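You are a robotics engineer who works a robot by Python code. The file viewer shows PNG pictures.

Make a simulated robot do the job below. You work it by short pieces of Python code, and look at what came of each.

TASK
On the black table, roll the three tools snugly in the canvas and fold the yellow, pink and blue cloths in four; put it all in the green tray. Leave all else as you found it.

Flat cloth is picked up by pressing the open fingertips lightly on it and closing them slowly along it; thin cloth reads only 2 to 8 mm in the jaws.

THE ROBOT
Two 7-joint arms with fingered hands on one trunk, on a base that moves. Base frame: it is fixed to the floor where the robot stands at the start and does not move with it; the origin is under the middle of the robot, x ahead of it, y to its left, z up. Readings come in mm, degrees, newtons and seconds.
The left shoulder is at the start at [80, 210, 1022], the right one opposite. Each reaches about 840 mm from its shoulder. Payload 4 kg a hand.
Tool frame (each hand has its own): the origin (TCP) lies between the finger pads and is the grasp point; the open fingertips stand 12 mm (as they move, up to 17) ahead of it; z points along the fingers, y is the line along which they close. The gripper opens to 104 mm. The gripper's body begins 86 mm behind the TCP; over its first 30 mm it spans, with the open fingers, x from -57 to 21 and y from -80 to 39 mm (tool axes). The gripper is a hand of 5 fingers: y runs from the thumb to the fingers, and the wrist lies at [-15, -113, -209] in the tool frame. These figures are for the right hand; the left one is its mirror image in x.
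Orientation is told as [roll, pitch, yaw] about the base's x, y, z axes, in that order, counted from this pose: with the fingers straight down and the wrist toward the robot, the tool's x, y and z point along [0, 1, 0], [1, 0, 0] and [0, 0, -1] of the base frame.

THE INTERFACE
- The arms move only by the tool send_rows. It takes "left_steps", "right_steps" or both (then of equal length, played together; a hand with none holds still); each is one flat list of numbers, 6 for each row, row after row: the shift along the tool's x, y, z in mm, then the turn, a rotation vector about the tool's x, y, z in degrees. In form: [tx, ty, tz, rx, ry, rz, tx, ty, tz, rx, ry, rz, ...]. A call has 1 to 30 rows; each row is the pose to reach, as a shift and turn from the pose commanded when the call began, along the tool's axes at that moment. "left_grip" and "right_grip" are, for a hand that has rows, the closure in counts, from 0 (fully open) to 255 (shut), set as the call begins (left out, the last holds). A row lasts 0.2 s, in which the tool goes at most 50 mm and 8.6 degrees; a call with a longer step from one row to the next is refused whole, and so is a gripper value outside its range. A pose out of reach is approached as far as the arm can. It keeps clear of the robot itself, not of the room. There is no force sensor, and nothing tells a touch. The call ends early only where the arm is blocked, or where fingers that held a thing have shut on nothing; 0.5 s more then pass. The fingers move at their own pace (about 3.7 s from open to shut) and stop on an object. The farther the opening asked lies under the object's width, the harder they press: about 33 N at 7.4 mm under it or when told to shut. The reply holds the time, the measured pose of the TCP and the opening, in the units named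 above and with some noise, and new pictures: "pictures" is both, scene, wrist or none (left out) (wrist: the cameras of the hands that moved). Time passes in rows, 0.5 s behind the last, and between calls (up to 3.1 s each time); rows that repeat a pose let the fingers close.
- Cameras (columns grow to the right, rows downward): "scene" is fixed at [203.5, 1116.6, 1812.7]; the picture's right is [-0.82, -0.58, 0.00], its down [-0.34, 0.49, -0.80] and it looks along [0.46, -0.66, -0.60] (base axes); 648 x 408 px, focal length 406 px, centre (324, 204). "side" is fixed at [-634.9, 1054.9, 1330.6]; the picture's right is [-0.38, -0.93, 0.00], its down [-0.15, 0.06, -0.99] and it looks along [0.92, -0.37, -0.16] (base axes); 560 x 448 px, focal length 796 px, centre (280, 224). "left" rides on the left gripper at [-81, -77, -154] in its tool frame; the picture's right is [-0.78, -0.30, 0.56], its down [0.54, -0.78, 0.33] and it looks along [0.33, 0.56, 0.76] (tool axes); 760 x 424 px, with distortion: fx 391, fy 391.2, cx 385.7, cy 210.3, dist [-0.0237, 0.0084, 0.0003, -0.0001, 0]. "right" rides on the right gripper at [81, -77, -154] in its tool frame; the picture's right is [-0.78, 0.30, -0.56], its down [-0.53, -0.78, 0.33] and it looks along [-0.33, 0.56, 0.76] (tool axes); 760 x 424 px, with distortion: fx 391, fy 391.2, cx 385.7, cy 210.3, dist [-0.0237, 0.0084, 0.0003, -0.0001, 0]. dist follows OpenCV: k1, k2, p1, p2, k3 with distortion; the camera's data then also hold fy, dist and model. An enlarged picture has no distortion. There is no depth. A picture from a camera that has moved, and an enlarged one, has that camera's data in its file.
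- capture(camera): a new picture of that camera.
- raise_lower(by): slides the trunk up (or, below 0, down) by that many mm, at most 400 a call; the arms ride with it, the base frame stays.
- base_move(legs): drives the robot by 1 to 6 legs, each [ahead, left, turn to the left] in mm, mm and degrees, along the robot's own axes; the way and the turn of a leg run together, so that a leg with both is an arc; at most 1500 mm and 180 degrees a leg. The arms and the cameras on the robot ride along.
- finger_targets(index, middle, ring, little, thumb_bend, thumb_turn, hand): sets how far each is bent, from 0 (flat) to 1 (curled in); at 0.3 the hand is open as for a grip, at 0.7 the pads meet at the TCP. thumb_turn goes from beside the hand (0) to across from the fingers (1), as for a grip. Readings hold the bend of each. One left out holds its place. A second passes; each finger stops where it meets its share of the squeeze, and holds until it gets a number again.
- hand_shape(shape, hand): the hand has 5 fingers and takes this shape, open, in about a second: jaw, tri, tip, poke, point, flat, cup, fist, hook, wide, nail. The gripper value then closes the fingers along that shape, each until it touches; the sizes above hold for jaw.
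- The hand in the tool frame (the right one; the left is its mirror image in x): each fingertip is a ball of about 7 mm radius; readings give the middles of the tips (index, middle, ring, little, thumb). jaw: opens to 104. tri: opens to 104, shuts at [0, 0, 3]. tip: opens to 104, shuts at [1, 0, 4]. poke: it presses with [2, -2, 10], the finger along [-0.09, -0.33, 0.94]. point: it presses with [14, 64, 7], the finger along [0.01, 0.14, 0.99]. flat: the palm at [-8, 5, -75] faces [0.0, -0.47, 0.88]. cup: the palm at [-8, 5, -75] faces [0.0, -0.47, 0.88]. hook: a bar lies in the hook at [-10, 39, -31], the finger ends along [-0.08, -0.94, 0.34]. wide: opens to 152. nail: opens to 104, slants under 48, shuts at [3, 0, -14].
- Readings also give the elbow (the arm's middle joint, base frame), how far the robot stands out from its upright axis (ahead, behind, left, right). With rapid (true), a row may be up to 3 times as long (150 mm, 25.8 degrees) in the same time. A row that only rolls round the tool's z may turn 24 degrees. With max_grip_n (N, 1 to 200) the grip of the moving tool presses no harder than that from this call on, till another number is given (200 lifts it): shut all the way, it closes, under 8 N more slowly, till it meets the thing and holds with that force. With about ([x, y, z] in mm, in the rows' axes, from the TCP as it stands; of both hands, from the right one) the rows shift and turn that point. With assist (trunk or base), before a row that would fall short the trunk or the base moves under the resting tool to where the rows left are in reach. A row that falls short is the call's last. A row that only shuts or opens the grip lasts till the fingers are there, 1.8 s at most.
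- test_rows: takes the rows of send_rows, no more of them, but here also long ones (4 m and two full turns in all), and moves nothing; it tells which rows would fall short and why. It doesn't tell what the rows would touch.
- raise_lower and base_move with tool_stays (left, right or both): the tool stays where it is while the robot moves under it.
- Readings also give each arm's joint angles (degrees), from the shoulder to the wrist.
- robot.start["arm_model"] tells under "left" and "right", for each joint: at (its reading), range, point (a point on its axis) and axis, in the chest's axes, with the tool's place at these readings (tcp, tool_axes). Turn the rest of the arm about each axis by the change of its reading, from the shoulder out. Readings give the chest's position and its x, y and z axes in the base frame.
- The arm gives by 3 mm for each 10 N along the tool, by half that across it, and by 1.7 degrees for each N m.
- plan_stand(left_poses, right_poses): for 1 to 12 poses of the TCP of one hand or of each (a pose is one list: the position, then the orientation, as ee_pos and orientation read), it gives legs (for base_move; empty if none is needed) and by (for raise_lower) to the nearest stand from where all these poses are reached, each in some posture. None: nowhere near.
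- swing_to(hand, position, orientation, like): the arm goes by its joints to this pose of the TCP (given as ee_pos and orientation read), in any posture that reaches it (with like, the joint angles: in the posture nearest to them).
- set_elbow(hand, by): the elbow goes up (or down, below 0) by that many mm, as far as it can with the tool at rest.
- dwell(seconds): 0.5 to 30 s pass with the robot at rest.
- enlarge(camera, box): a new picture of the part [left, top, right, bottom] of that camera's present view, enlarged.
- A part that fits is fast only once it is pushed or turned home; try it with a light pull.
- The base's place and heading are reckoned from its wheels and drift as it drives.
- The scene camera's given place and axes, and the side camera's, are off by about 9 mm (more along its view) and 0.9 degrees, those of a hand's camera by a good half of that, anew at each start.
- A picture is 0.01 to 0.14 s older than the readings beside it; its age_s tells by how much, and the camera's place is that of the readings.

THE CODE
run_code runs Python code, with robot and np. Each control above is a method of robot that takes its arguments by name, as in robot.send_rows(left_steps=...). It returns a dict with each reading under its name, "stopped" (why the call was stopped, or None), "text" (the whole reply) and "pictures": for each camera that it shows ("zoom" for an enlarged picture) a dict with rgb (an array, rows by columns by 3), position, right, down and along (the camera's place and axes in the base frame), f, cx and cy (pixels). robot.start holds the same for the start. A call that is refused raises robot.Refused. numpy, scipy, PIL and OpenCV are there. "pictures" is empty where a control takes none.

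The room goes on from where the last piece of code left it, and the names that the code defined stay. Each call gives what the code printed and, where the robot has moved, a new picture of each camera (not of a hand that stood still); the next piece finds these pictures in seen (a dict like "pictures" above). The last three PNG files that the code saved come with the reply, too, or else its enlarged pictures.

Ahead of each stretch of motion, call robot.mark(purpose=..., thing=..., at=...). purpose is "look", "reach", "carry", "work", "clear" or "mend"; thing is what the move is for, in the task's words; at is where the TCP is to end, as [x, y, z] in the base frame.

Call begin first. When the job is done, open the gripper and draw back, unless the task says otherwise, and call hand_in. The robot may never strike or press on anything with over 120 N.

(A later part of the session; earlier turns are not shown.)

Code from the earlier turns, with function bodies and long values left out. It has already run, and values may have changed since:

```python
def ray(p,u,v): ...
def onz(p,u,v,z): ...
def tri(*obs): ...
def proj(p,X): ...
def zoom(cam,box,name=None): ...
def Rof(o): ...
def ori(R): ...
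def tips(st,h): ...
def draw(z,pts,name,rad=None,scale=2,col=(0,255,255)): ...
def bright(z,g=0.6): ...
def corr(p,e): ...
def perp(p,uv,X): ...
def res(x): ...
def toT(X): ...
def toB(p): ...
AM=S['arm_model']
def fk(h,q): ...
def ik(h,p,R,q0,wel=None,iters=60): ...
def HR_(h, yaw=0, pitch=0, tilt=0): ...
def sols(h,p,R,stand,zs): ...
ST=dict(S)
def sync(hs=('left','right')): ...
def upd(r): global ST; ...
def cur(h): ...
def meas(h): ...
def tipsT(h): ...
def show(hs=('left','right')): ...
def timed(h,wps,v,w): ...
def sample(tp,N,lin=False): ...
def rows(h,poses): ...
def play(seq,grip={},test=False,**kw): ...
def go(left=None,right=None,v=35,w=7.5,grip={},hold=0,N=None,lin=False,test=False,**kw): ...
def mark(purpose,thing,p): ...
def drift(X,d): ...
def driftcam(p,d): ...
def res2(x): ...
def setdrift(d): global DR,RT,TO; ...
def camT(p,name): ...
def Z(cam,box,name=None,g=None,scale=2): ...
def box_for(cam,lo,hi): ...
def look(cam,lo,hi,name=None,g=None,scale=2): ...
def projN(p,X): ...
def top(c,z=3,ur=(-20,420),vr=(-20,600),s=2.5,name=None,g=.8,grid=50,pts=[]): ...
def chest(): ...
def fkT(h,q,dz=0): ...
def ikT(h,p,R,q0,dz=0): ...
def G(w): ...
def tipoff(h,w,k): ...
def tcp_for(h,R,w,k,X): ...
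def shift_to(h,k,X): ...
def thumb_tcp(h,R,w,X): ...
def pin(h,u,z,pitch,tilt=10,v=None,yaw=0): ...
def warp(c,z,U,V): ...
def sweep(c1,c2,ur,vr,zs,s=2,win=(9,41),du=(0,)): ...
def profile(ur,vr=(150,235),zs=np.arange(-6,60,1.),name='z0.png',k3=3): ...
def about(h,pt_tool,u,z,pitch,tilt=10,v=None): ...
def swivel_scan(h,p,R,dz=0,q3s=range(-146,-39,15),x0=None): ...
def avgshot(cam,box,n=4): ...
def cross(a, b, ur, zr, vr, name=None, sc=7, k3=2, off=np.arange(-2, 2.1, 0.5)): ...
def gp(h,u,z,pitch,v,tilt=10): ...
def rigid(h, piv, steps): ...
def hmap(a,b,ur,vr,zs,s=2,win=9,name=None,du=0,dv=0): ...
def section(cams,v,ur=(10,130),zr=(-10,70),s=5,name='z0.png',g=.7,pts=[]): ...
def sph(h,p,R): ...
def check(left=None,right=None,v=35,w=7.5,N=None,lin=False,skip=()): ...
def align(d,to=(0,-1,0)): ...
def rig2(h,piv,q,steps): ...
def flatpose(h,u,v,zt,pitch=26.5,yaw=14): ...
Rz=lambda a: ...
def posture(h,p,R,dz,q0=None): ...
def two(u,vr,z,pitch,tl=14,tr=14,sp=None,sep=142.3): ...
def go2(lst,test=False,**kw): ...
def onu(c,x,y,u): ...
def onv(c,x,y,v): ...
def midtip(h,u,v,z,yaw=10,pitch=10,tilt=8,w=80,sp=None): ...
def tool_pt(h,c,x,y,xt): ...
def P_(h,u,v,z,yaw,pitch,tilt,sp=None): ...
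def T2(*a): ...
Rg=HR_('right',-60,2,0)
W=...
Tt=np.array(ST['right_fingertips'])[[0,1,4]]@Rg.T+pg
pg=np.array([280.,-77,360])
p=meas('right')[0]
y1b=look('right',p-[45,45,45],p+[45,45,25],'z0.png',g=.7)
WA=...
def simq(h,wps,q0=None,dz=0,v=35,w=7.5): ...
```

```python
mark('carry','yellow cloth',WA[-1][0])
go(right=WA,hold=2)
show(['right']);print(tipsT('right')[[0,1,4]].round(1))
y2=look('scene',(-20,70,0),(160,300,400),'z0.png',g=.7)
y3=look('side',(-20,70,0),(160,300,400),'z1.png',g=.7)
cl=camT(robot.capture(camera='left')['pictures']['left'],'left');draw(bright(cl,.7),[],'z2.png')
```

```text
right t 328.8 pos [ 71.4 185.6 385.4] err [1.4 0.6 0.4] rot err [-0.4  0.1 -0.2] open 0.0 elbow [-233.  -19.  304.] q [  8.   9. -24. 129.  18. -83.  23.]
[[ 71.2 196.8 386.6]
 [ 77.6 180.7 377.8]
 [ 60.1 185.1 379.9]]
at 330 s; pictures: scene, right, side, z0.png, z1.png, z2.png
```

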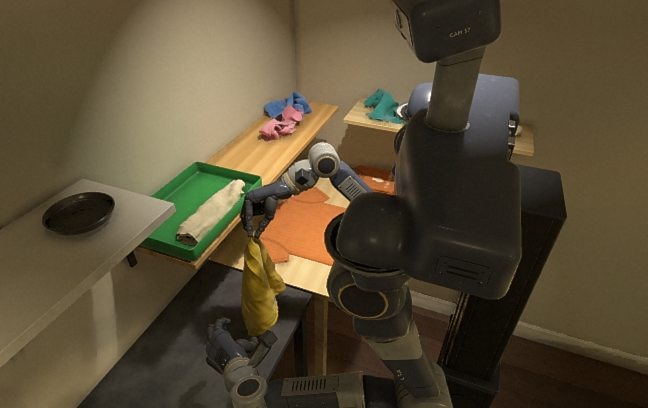

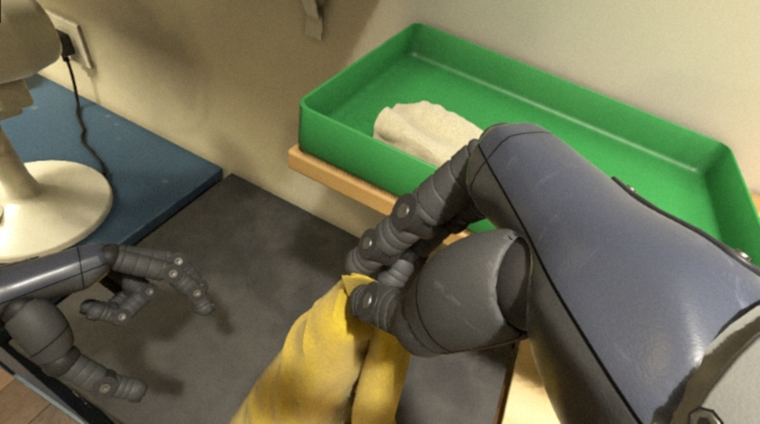

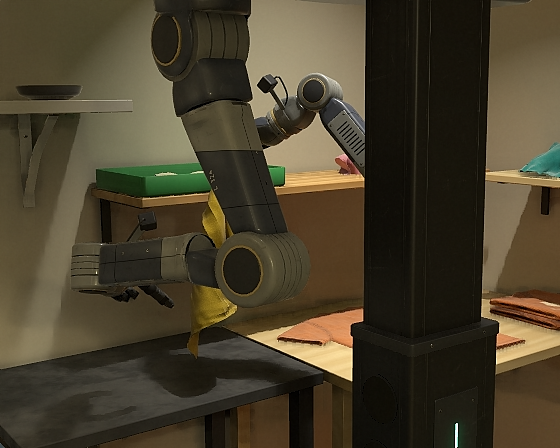

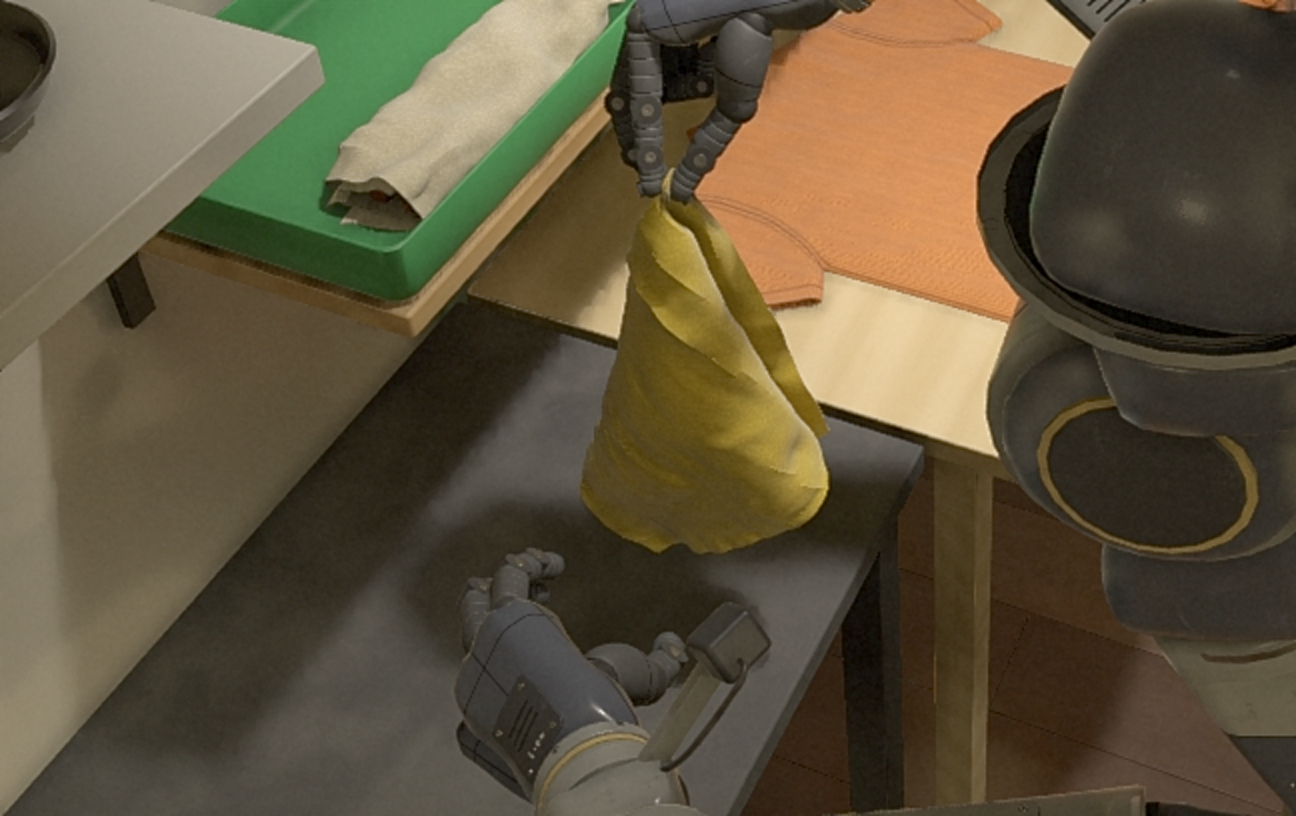

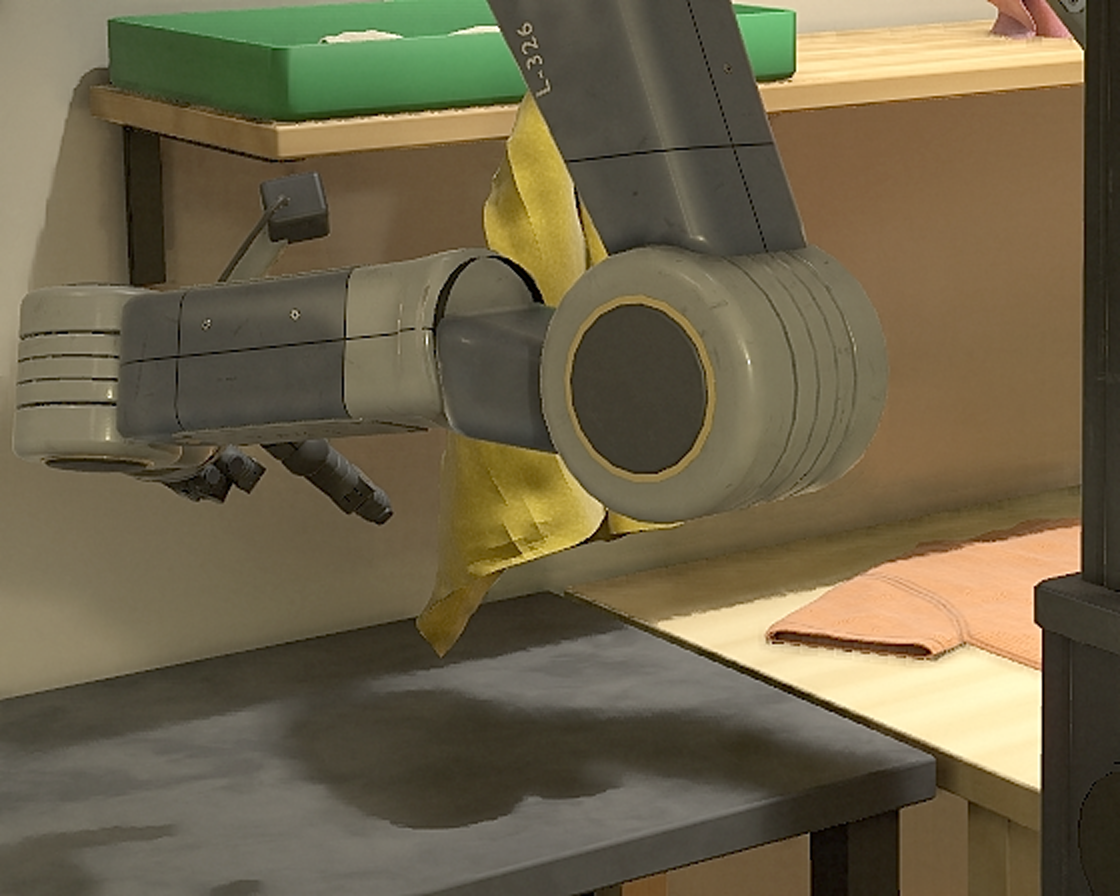

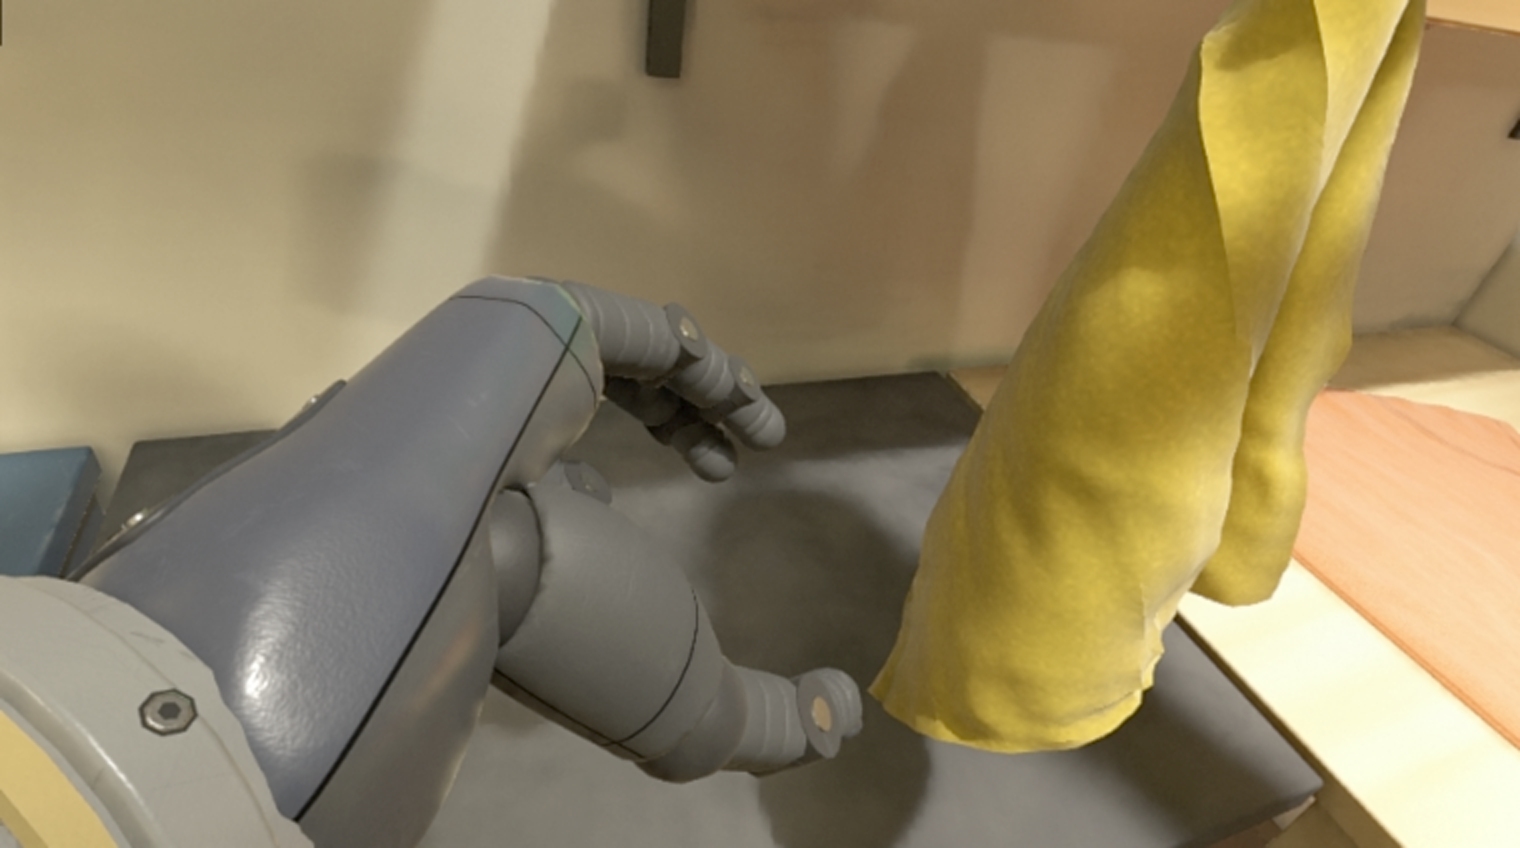

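```python
s3=look('side',(10,90,50),(140,270,200),'z0.png',g=.6)
s2=look('scene',(0,90,60),(130,260,220),'z1.png',g=.6)
l2=Z('left',(420,220,700,400),'z2.png',g=.7)
print('bottom',T2((y3,443,657),(cl,870,690)))
for x,y in[(443,657),(607,512),(680,524),(600,538)]: print([onu(y3,x/2,y/2,u).round(0) for u in(20,60,100)])
```

```text
bottom (array([ 69.2, 259.7,  86.5]), [0.7, 0.7])
[array([ 20., 286., 104.]), array([ 60., 264.,  90.]), array([100., 242.,  76.])]
[array([ 20., 192., 161.]), array([ 60., 167., 149.]), array([100., 142., 136.])]
[array([ 20., 149., 148.]), array([ 60., 122., 135.]), array([100.,  96., 122.])]
[array([ 20., 196., 149.]), array([ 60., 171., 136.]), array([100., 146., 123.])]
at 334 s; pictures: z0.png, z1.png, z2.png
```

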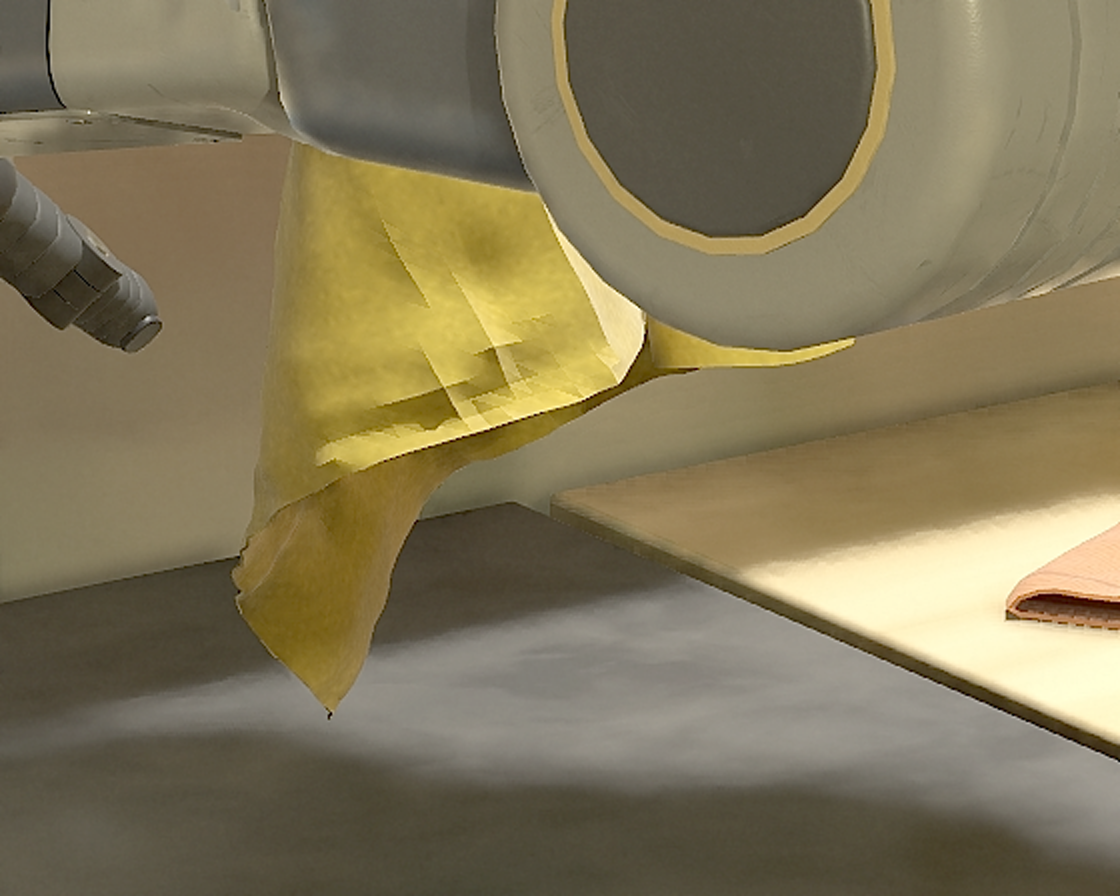

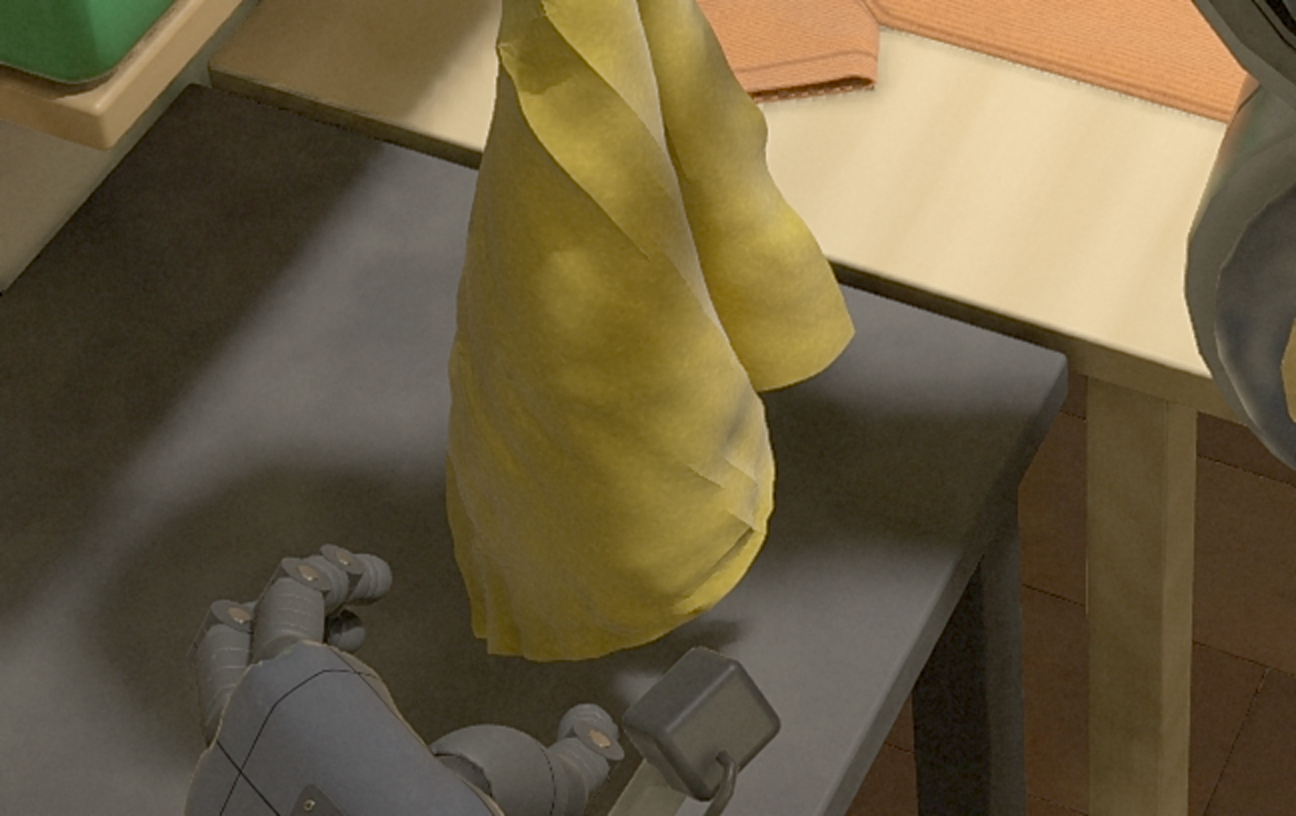

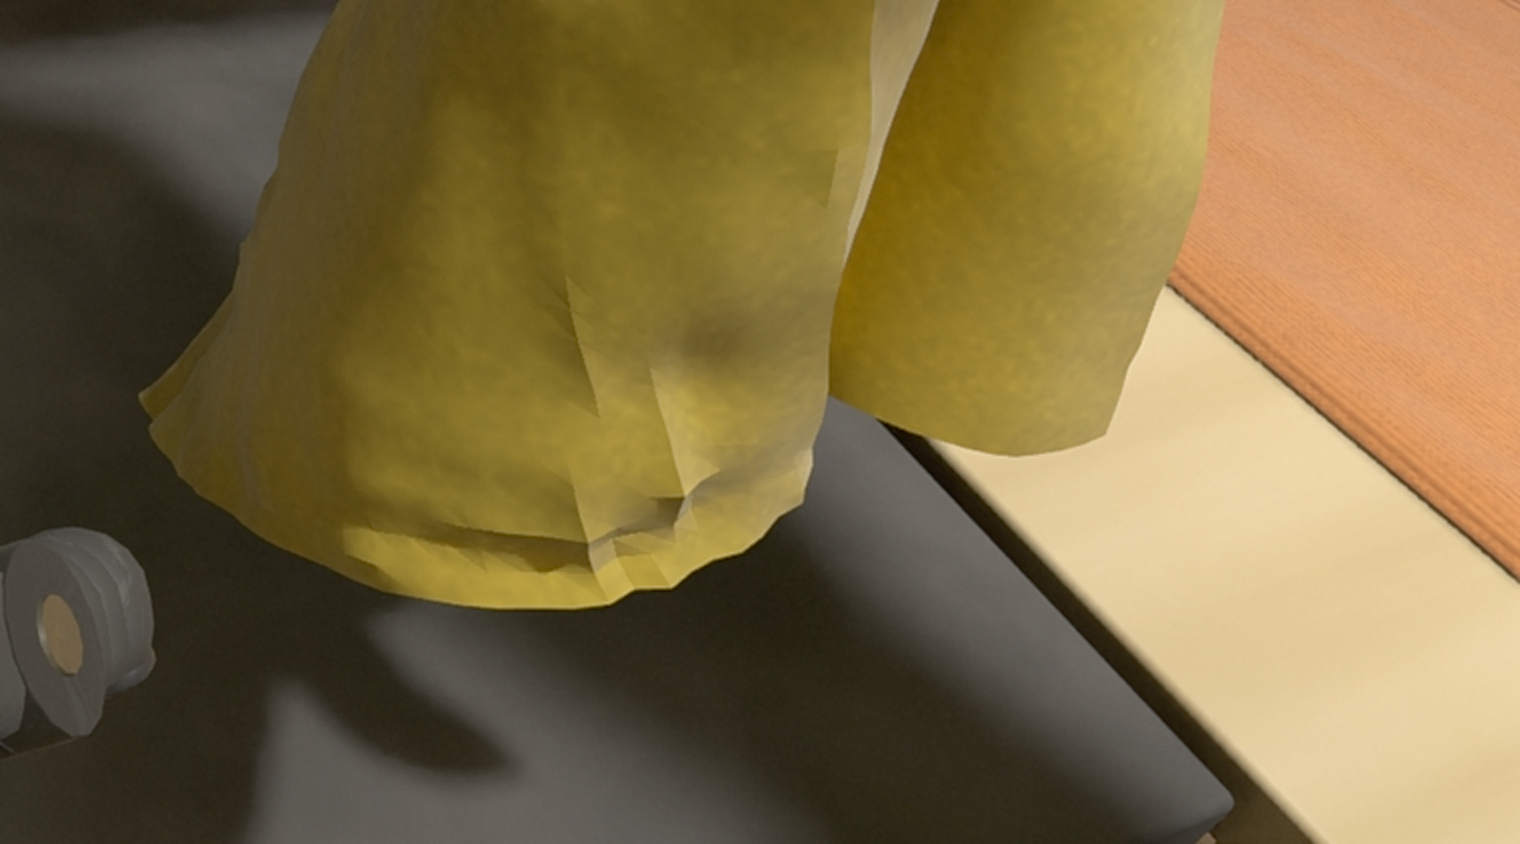

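```python
print('B',T2((s2,853,335),(l2,1108,433),(s3,855,342)))
print('B bottom edge',T2((s2,765,390),(l2,900,428)))
print('C',T2((s3,330,717),(l2,140,397)))
def best(h,p,R,dz=0,q3s=range(-140,141,10),x0=None):
    out=swivel_scan(h,np.array(p,float),R,dz,q3s=q3s,x0=x0)
    return [(q.round(0).astype(int).tolist(),int(m),e.round(0).astype(int).tolist()) for q,m,e,w in out if m>3]
for p,ypt in[((80,60,360),(-65,10,0)),((80,60,360),(-65,25,15)),((90,30,345),(-70,15,10)),((90,30,345),(-85,15,10))]:
    print(p,ypt)
    for x in best('right',p,HR_('right',*ypt),q3s=range(-120,41,20)): print('   ',x)
```

```text
B (array([ 18.6, 137.4, 148.7]), [0.9, 0.3, 0.6])
B bottom edge (array([ 36. , 161.4, 139.5]), [2.7, 2.7])
C (array([135.6, 216.1,  43.9]), [6.9, 6.9])
(80, 60, 360) (-65, 10, 0)
    ([8, 109, -120, 105, 84, -100, 157], 14, [12, -63, 712])
    ([-67, 34, 40, 104, -77, -109, 54], 6, [-215, 140, 346])
(80, 60, 360) (-65, 25, 15)
    ([-45, 14, 0, 110, -71, -110, 76], 4, [-226, 30, 307])
    ([-63, 15, 20, 110, -75, -106, 75], 8, [-243, 47, 308])
    ([-80, 17, 40, 110, -79, -101, 74], 14, [-263, 68, 312])
(90, 30, 345) (-70, 15, 10)
    ([13, 101, -120, 109, 69, -107, 168], 3, [19, -89, 670])
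    ([89, -48, -100, 109, -92, -76, 63], 17, [-288, 211, 399])
    ([-51, 20, 20, 109, -66, -110, 70], 5, [-216, 63, 314])
    ([-67, 23, 40, 109, -72, -103, 67], 11, [-235, 95, 322])
(90, 30, 345) (-85, 15, 10)
    ([-64, 31, 40, 99, -81, -109, 76], 5, [-213, 127, 339])
at 334 s; pictures: none, as the robot has not moved
```

```python
for p,ypt in[((75,185,385),(-30,15,28)),((75,185,385),(-45,18,28)),((75,150,385),(-45,18,28)),((75,220,385),(-35,18,30))]:
    print('R',p,ypt)
    for x in best('right',p,HR_('right',*ypt),q3s=range(-60,41,20)): print('   ',x)
for p,ypt in[((15,180,160),(-85,0,80)),((15,220,160),(-85,0,80)),((15,180,160),(-70,0,80)),((15,180,160),(-100,0,75))]:
    print('L',p,ypt)
    for x in best('left',p,HR_('left',*ypt),q3s=range(-80,61,20),x0=np.array([0,0,90,0,-60,0.])): print('   ',x)
```

```text
R (75, 185, 385) (-30, 15, 28)
    ([5, 16, -60, 125, -36, -99, 78], 16, [-189, -31, 312])
    ([-12, 11, -40, 125, -39, -95, 73], 20, [-216, -10, 306])
    ([-31, 10, -20, 125, -42, -92, 70], 21, [-233, 3, 304])
    ([-49, 9, 0, 125, -43, -90, 67], 21, [-245, 13, 303])
    ([-68, 10, 20, 125, -45, -88, 65], 21, [-258, 24, 304])
    ([-86, 11, 40, 125, -47, -85, 62], 20, [-273, 38, 306])
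R (75, 185, 385) (-45, 18, 28)
    ([-23, 18, -40, 116, -52, -109, 85], 6, [-184, 12, 313])
    ([-40, 15, -20, 116, -57, -104, 82], 11, [-211, 27, 309])
    ([-57, 15, 0, 116, -60, -100, 79], 15, [-233, 40, 308])
    ([-75, 15, 20, 116, -63, -96, 77], 19, [-254, 54, 309])
    ([-92, 18, 40, 116, -67, -91, 75], 14, [-279, 72, 313])
R (75, 150, 385) (-45, 18, 28)
    ([0, 18, -60, 122, -48, -109, 85], 6, [-181, -25, 314])
    ([-16, 12, -40, 122, -53, -104, 81], 11, [-211, -5, 307])
    ([-34, 10, -20, 122, -56, -100, 78], 14, [-230, 7, 304])
    ([-53, 10, 0, 122, -58, -98, 77], 17, [-244, 18, 304])
    ([-71, 10, 20, 122, -60, -95, 75], 20, [-258, 28, 304])
    ([-89, 12, 40, 122, -62, -91, 73], 17, [-276, 42, 307])
R (75, 220, 385) (-35, 18, 30)
    ([-7, 22, -60, 117, -42, -105, 89], 9, [-156, -12, 322])
    ([-22, 16, -40, 117, -48, -99, 83], 15, [-195, 7, 310])
    ([-40, 14, -20, 117, -51, -95, 80], 19, [-219, 21, 307])
    ([-58, 13, 0, 117, -54, -92, 77], 22, [-238, 33, 306])
    ([-76, 14, 20, 117, -57, -89, 75], 26, [-257, 45, 307])
    ([-93, 16, 40, 117, -59, -84, 72], 13, [-280, 60, 310])
L (15, 180, 160) (-85, 0, 80)
    ([68, -46, -60, 46, 17, 75, 42], 20, [-365, 213, 400])
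    ([77, -54, -40, 46, -12, 74, 53], 12, [-334, 170, 438])
    ([88, -59, -20, 46, -40, 79, 63], 6, [-280, 145, 466])
    ([-80, 16, 0, 46, 108, 104, 27], 10, [-255, 352, 309])
    ([-92, 16, 20, 46, 100, 101, 26], 13, [-275, 347, 310])
L (15, 220, 160) (-85, 0, 80)
    ([71, -53, -40, 55, -7, 67, 54], 13, [-358, 182, 433])
    ([86, -60, -20, 55, -40, 73, 69], 6, [-290, 144, 469])
    ([-78, 8, 0, 55, 107, 104, 25], 11, [-262, 393, 303])
    ([-94, 8, 20, 55, 102, 101, 24], 12, [-275, 390, 304])
L (15, 180, 160) (-70, 0, 80)
    ([63, -51, -40, 59, -14, 58, 58], 14, [-385, 199, 427])
    ([-62, 3, -20, 59, 102, 94, 23], 21, [-261, 417, 303])
    ([-81, 3, 0, 59, 101, 93, 22], 22, [-267, 416, 303])
    ([-99, 3, 20, 59, 99, 92, 22], 8, [-273, 415, 303])
L (15, 180, 160) (-100, 0, 75)
    ([89, -56, -40, 34, -7, 86, 46], 9, [-284, 155, 449])
    ([96, -60, -20, 34, -31, 89, 53], 6, [-244, 145, 468])
    ([-76, 27, 0, 34, 119, 112, 29], 3, [-236, 296, 328])
at 334 s; pictures: none, as the robot has not moved
```

```python
WR=[P_('right',74,181,385,-5,14,28),P_('right',75,176,385,-38,17,28),P_('right',75,175,385,-45,18,28)]
WL=[P_('left',-10,300,185,-25,8,65),P_('left',-52,232,165,-55,0,78)]
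check(left=WL,right=WR,N=12)
go(left=WL,right=WR,N=12,test=True)
simq('left',WL)
```

```text
rows 12 {}
every row is in reach
left fingertips at the last pose, as now bent (base frame): [[633.0, 652.0, 974.0], [630.0, 654.0, 956.0], [556.0, 634.0, 953.0], [548.0, 636.0, 942.0], [602.0, 582.0, 965.0]]
right fingertips at the last pose, as now bent (base frame): [[759.0, 603.0, 1187.0], [753.0, 587.0, 1179.0], [709.0, 559.0, 1228.0], [701.0, 549.0, 1226.0], [744.0, 602.0, 1179.0]]
1 [ 15. 318. 193.] [ 11. -29.   7.  99.  89. -49. -43.] margin 36 err 0.0 elbow [-426.  376.  351.]
3 [ -9. 301. 185.] [ 21. -38.  -2.  98. 101. -43. -52.] margin 27 err 0.0 elbow [-455.  339.  381.]
5 [-29. 278. 177.] [ 36. -47. -10.  93. 114. -45. -69.] margin 18 err 0.0 elbow [-456.  275.  414.]
7 [-45. 249. 169.] [ 50. -55. -13.  84. 124. -52. -82.] margin 11 err 0.0 elbow [-433.  217.  446.]
8 [-52. 232. 165.] [ 56. -57. -14.  79. 128. -57. -88.] margin 8 err 0.0 elbow [-416.  196.  458.]
at 336 s; pictures: scene, side
```

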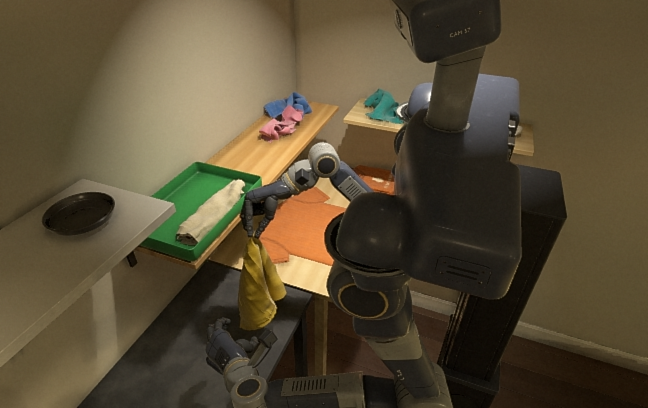

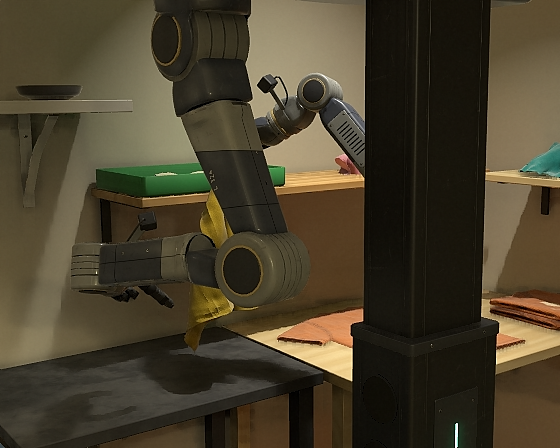

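```python
WL2=WL+[P_('left',12,182,160,-55,0,78),P_('left',0,250,215,-30,5,58),P_('left',10,300,270,0,8,25)]
go(left=WL2,test=True)
mark('reach','yellow cloth',(12,182,160))
go(left=WL,right=WR,N=12,grip={'left':G(42)},max_grip_n=20)
show()
```

```text
every row is in reach
left fingertips at the last pose, as now bent (base frame): [[696.0, 699.0, 1076.0], [694.0, 716.0, 1069.0], [635.0, 742.0, 1109.0], [631.0, 755.0, 1109.0], [621.0, 690.0, 1063.0]]
left t 340.1 pos [-52.4 231.8 166.1] err [-0.4 -0.2  1.1] rot err [0.1 0.  0.4] open 43.6 elbow [-317.  146.  473.] q [ 79. -61.  -1.  79. 100. -75. -79.]
right t 340.1 pos [ 76.4 174.4 386.3] err [ 1.4 -0.6  1.3] rot err [-0.2  0.1  0.2] open 0.0 elbow [-189.    6.  311.] q [ -20.   17.  -41.  118.  -52. -108.   84.]
at 340 s; pictures: scene, right, left, side
```

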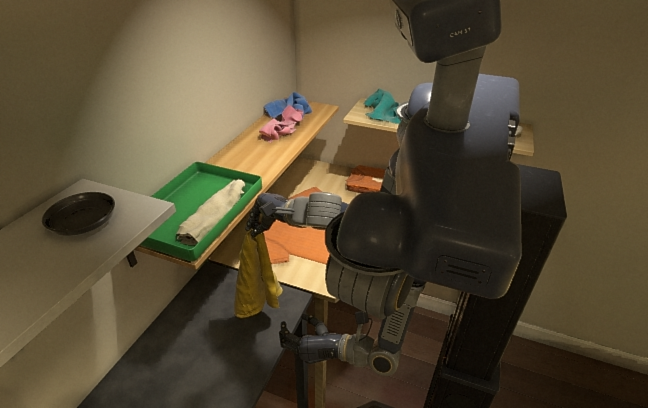

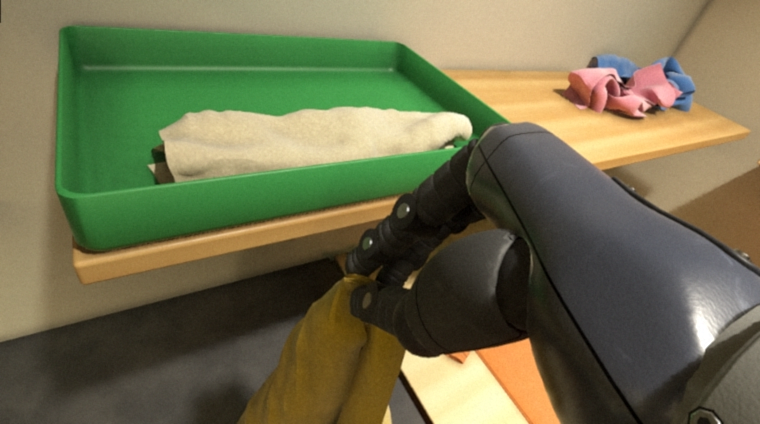

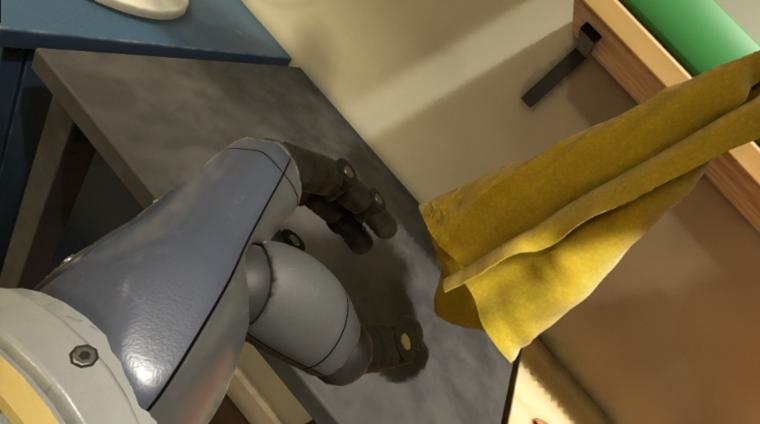

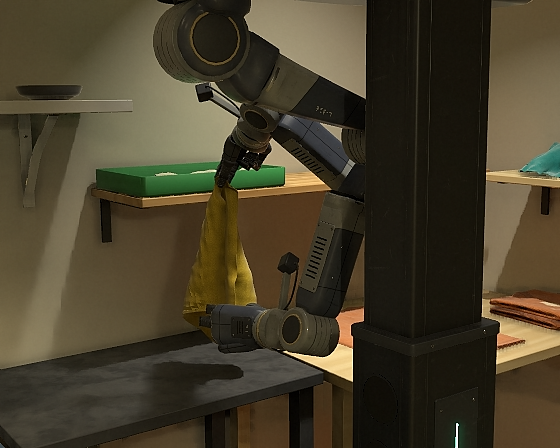

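```python
s3=look('side',(-40,120,100),(90,270,220),'z0.png',g=.6)
s2=look('scene',(-40,120,100),(90,270,220),'z1.png',g=.6)
l2=Z('left',(300,60,700,380),'z2.png',g=.7)
```

```text
at 343 s; pictures: z0.png, z1.png, z2.png
```

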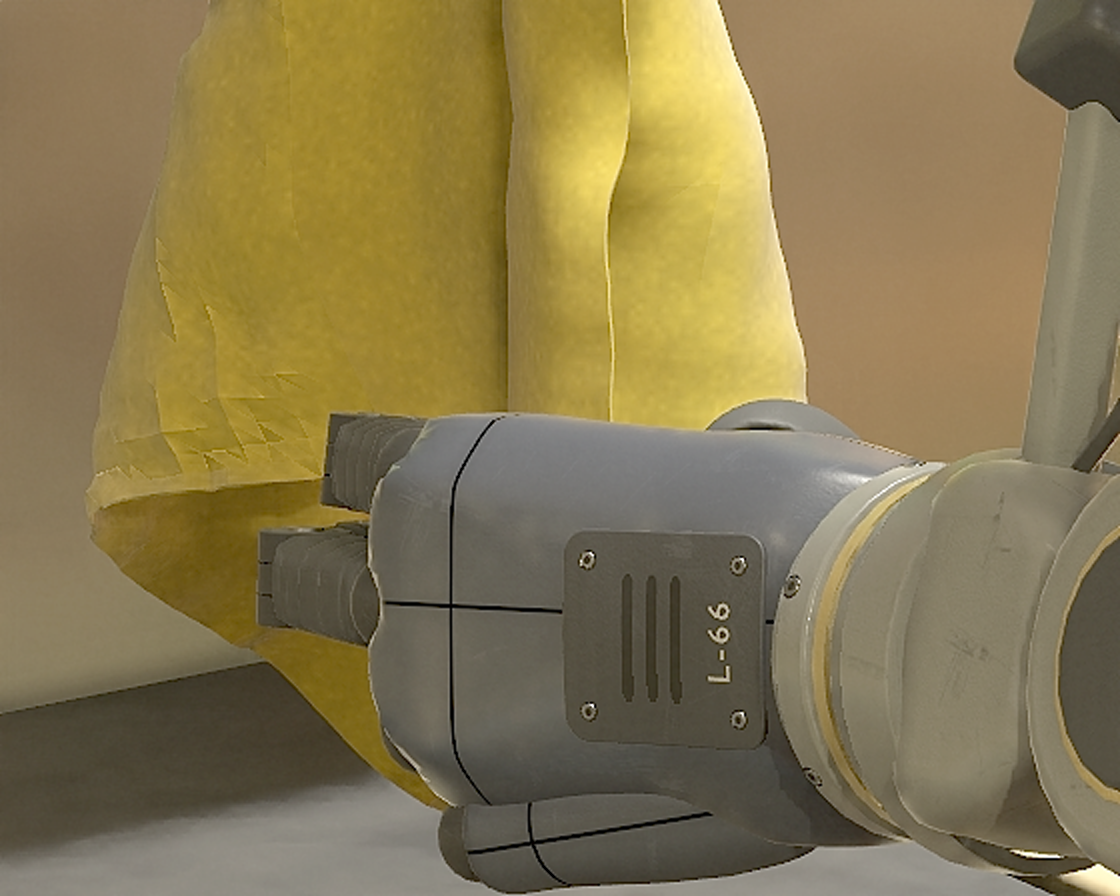

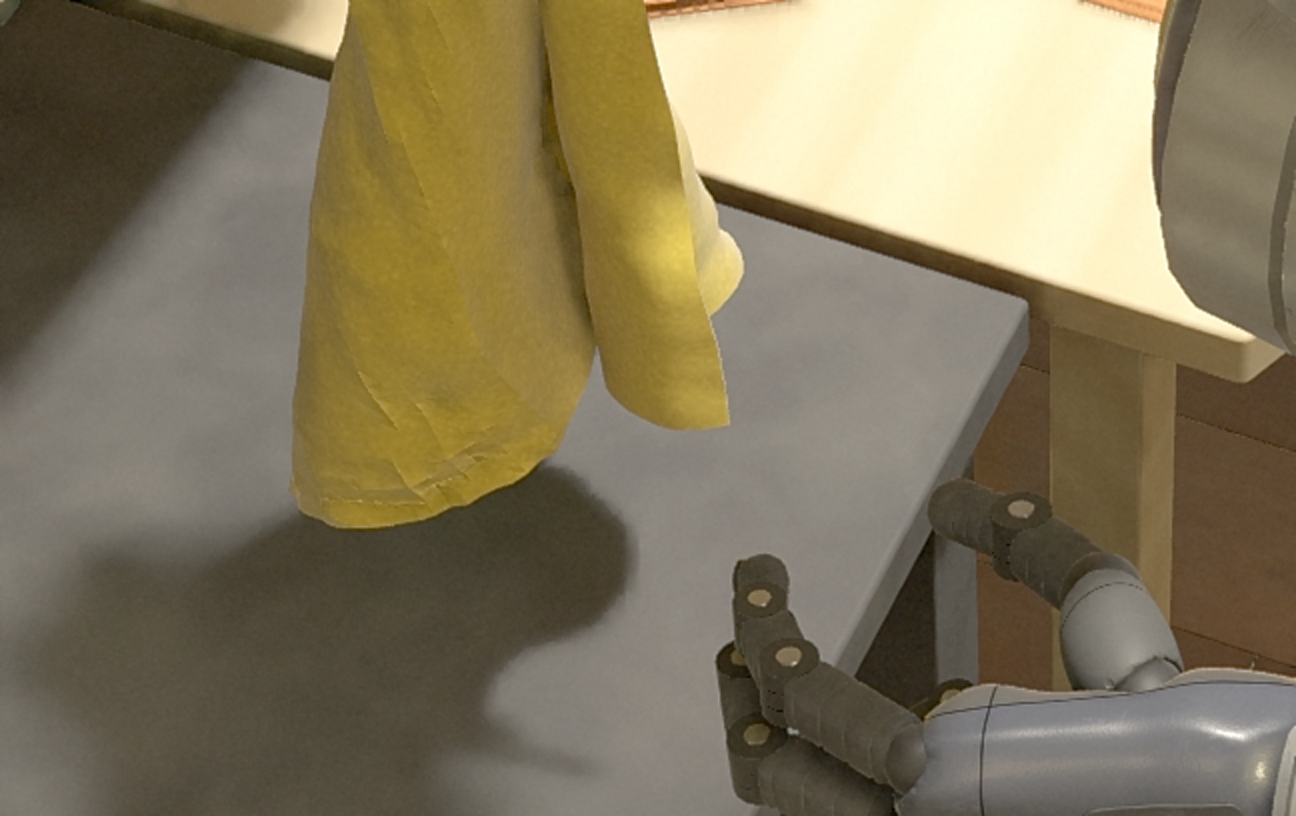

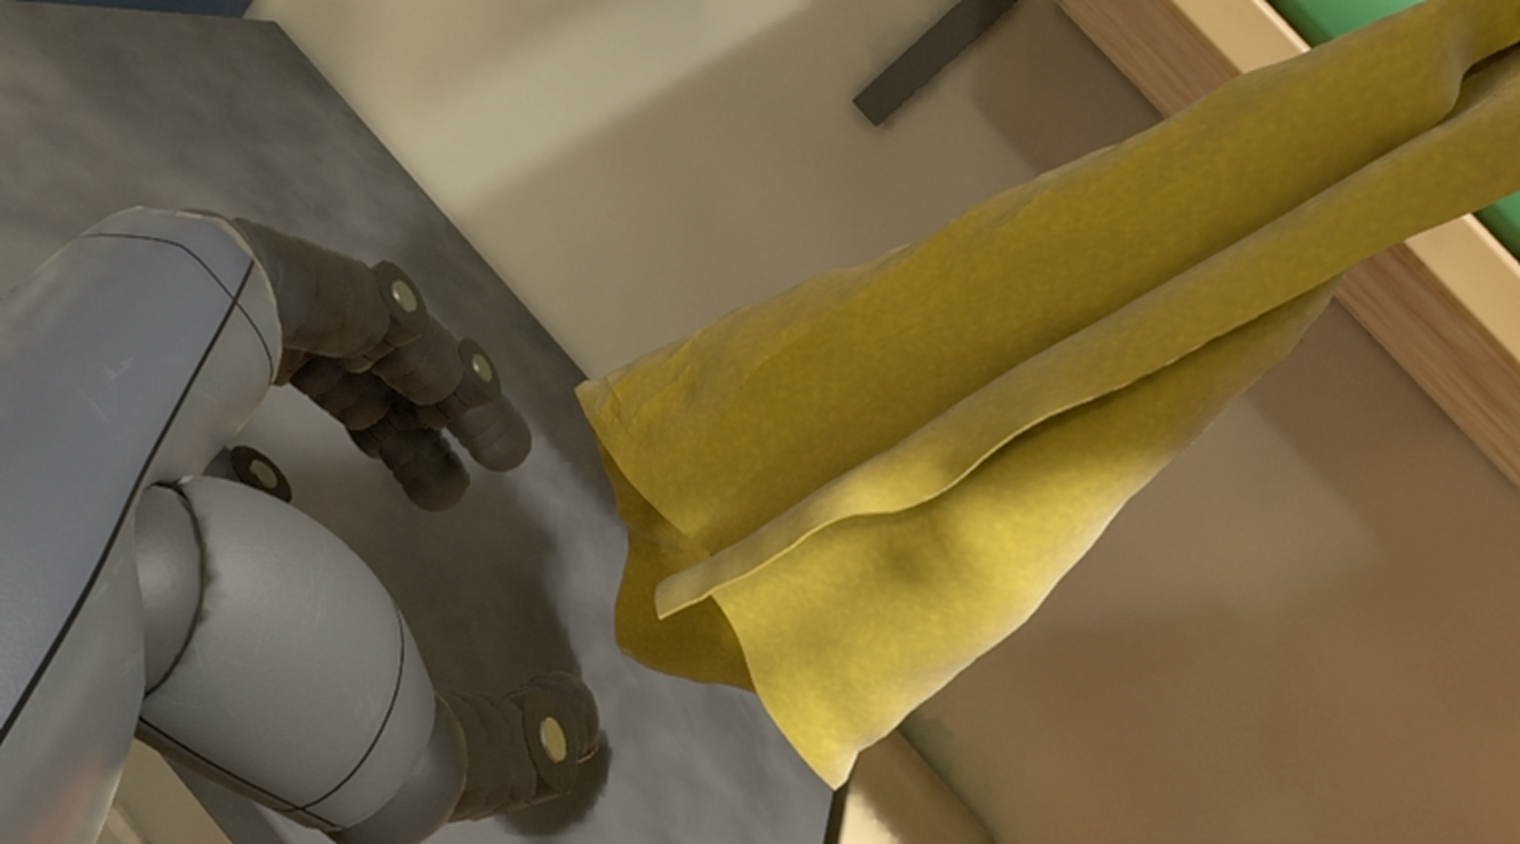

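```python
B,e=T2((s2,729,426),(l2,660,618));print('B',B,e)
def curve3(ca,pa,cb,pb):
    # match a polyline seen in camera a with one seen in camera b (pixel lists at scale 2)
    pb=np.array(pb,float);t=np.linspace(0,len(pb)-1,200);Q=np.stack([np.interp(t,np.arange(len(pb)),pb[:,i]) for i in(0,1)],1);out=[]
    for x,y in pa:
        r=[tri((ca,x/2,y/2),(cb,q[0]/2,q[1]/2)) for q in Q];k=int(np.argmin([sum(e) for X,e in r]));out.append(r[k][0].round(1).tolist()+[r[k][1][0]])
    return out
print('up edge',curve3(l2,[(745,575),(830,523),(935,497),(1030,430)],s3,[(612,420),(608,300),(612,190),(628,130),(625,0)]))
print('low edge',curve3(s2,[(690,430),(650,420),(610,390)],l2,[(660,618),(655,595),(665,578),(710,555)]))
p,R=meas('left');print('B in tool',R.T@(B-p));print(np.round(ST['left_fingertips'],1));print(R.round(2))
```

```text
B [  8.2 193.9 151.8] [0.4, 0.4]
up edge [[16.4, 189.3, 172.8, 0.1], [17.4, 188.1, 197.7, 0.1], [28.8, 176.8, 217.2, 0.1], [23.8, 179.7, 240.9, 2.6]]
low edge [[20.0, 195.2, 146.6, 0.0], [37.3, 187.7, 134.4, 0.0], [46.3, 192.9, 149.1, 0.0]]
B in tool [-1.   3.2 72.8]
[[ -9.5  28.6   3.3]
 [  8.7  28.    3. ]
 [ 25.   -6.6 -55.1]
 [ 35.4  -9.5 -61.9]
 [ -0.2 -29.4   3.2]]
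[[-0.2  0.6  0.8]
 [ 0.1  0.8 -0.6]
 [-1.   0.  -0.2]]
at 343 s; pictures: none, as the robot has not moved
```

```python
print('lobe',curve3(s2,[(350,527),(430,517),(500,487),(555,450),(590,375)],l2,[(578,385),(600,440),(640,500),(700,545),(740,560)]))
RB=HR_('left',-58,0,78)
pb=np.array([23.,189,158.5])-RB@[0,0,3.5]
print(pb,(pb+np.array([[-9,23,3],[9,23,3],[0,-24,3]])@RB.T).round(0))
WL=[(pb-RB[:,2]*35,RB,18),(pb,RB,10)]
go(left=WL,test=True)
```

```text
lobe [[98.2, 251.0, 132.7, 0.0], [75.0, 245.6, 141.9, 0.0], [60.9, 231.0, 144.3, 0.0], [51.8, 215.7, 146.6, 0.1], [52.5, 192.7, 152.7, 0.0]]
[ 20.1 190.8 159.2] [[ 36. 208. 167.]
 [ 33. 210. 150.]
 [ 10. 169. 159.]]
every row is in reach
left fingertips at the last pose, as now bent (base frame): [[708.0, 621.0, 968.0], [703.0, 623.0, 951.0], [635.0, 608.0, 947.0], [626.0, 609.0, 938.0], [687.0, 568.0, 959.0]]
at 343 s; pictures: scene, side
```

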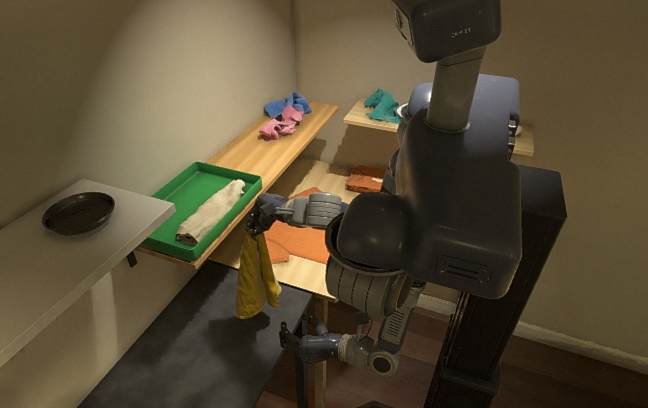

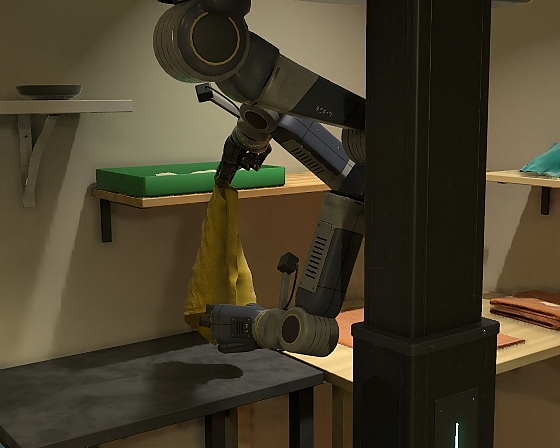

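```python
mark('reach','yellow cloth',pb)
go(left=WL,grip={'left':G(30)},max_grip_n=20)
l2=Z('left',(290,150,520,380),'z1.png',g=.7)
go(left=[(pb,RB)],N=1,grip={'left':255},max_grip_n=20)
show(['left']);print(tipsT('left')[[0,1,4]].round(1))
s2=look('scene',(-20,140,120),(70,240,200),'z0.png',g=.6)
l2=Z('left',(290,150,520,380),'z2.png',g=.7)
```

```text
left t 347.7 pos [ 19.8 190.5 160.6] err [-0.3 -0.4  1.4] rot err [ 0.1  0.1 -0.1] open 0.0 elbow [-273.  140.  478.] q [ 89. -62. -11.  71.  98. -69. -89.]
[[ 23.6 186.3 168.2]
 [ 22.4 189.7 150.3]
 [ 18.3 181.2 157.1]]
at 348 s; pictures: scene, left, side, z1.png, z0.png, z2.png
```

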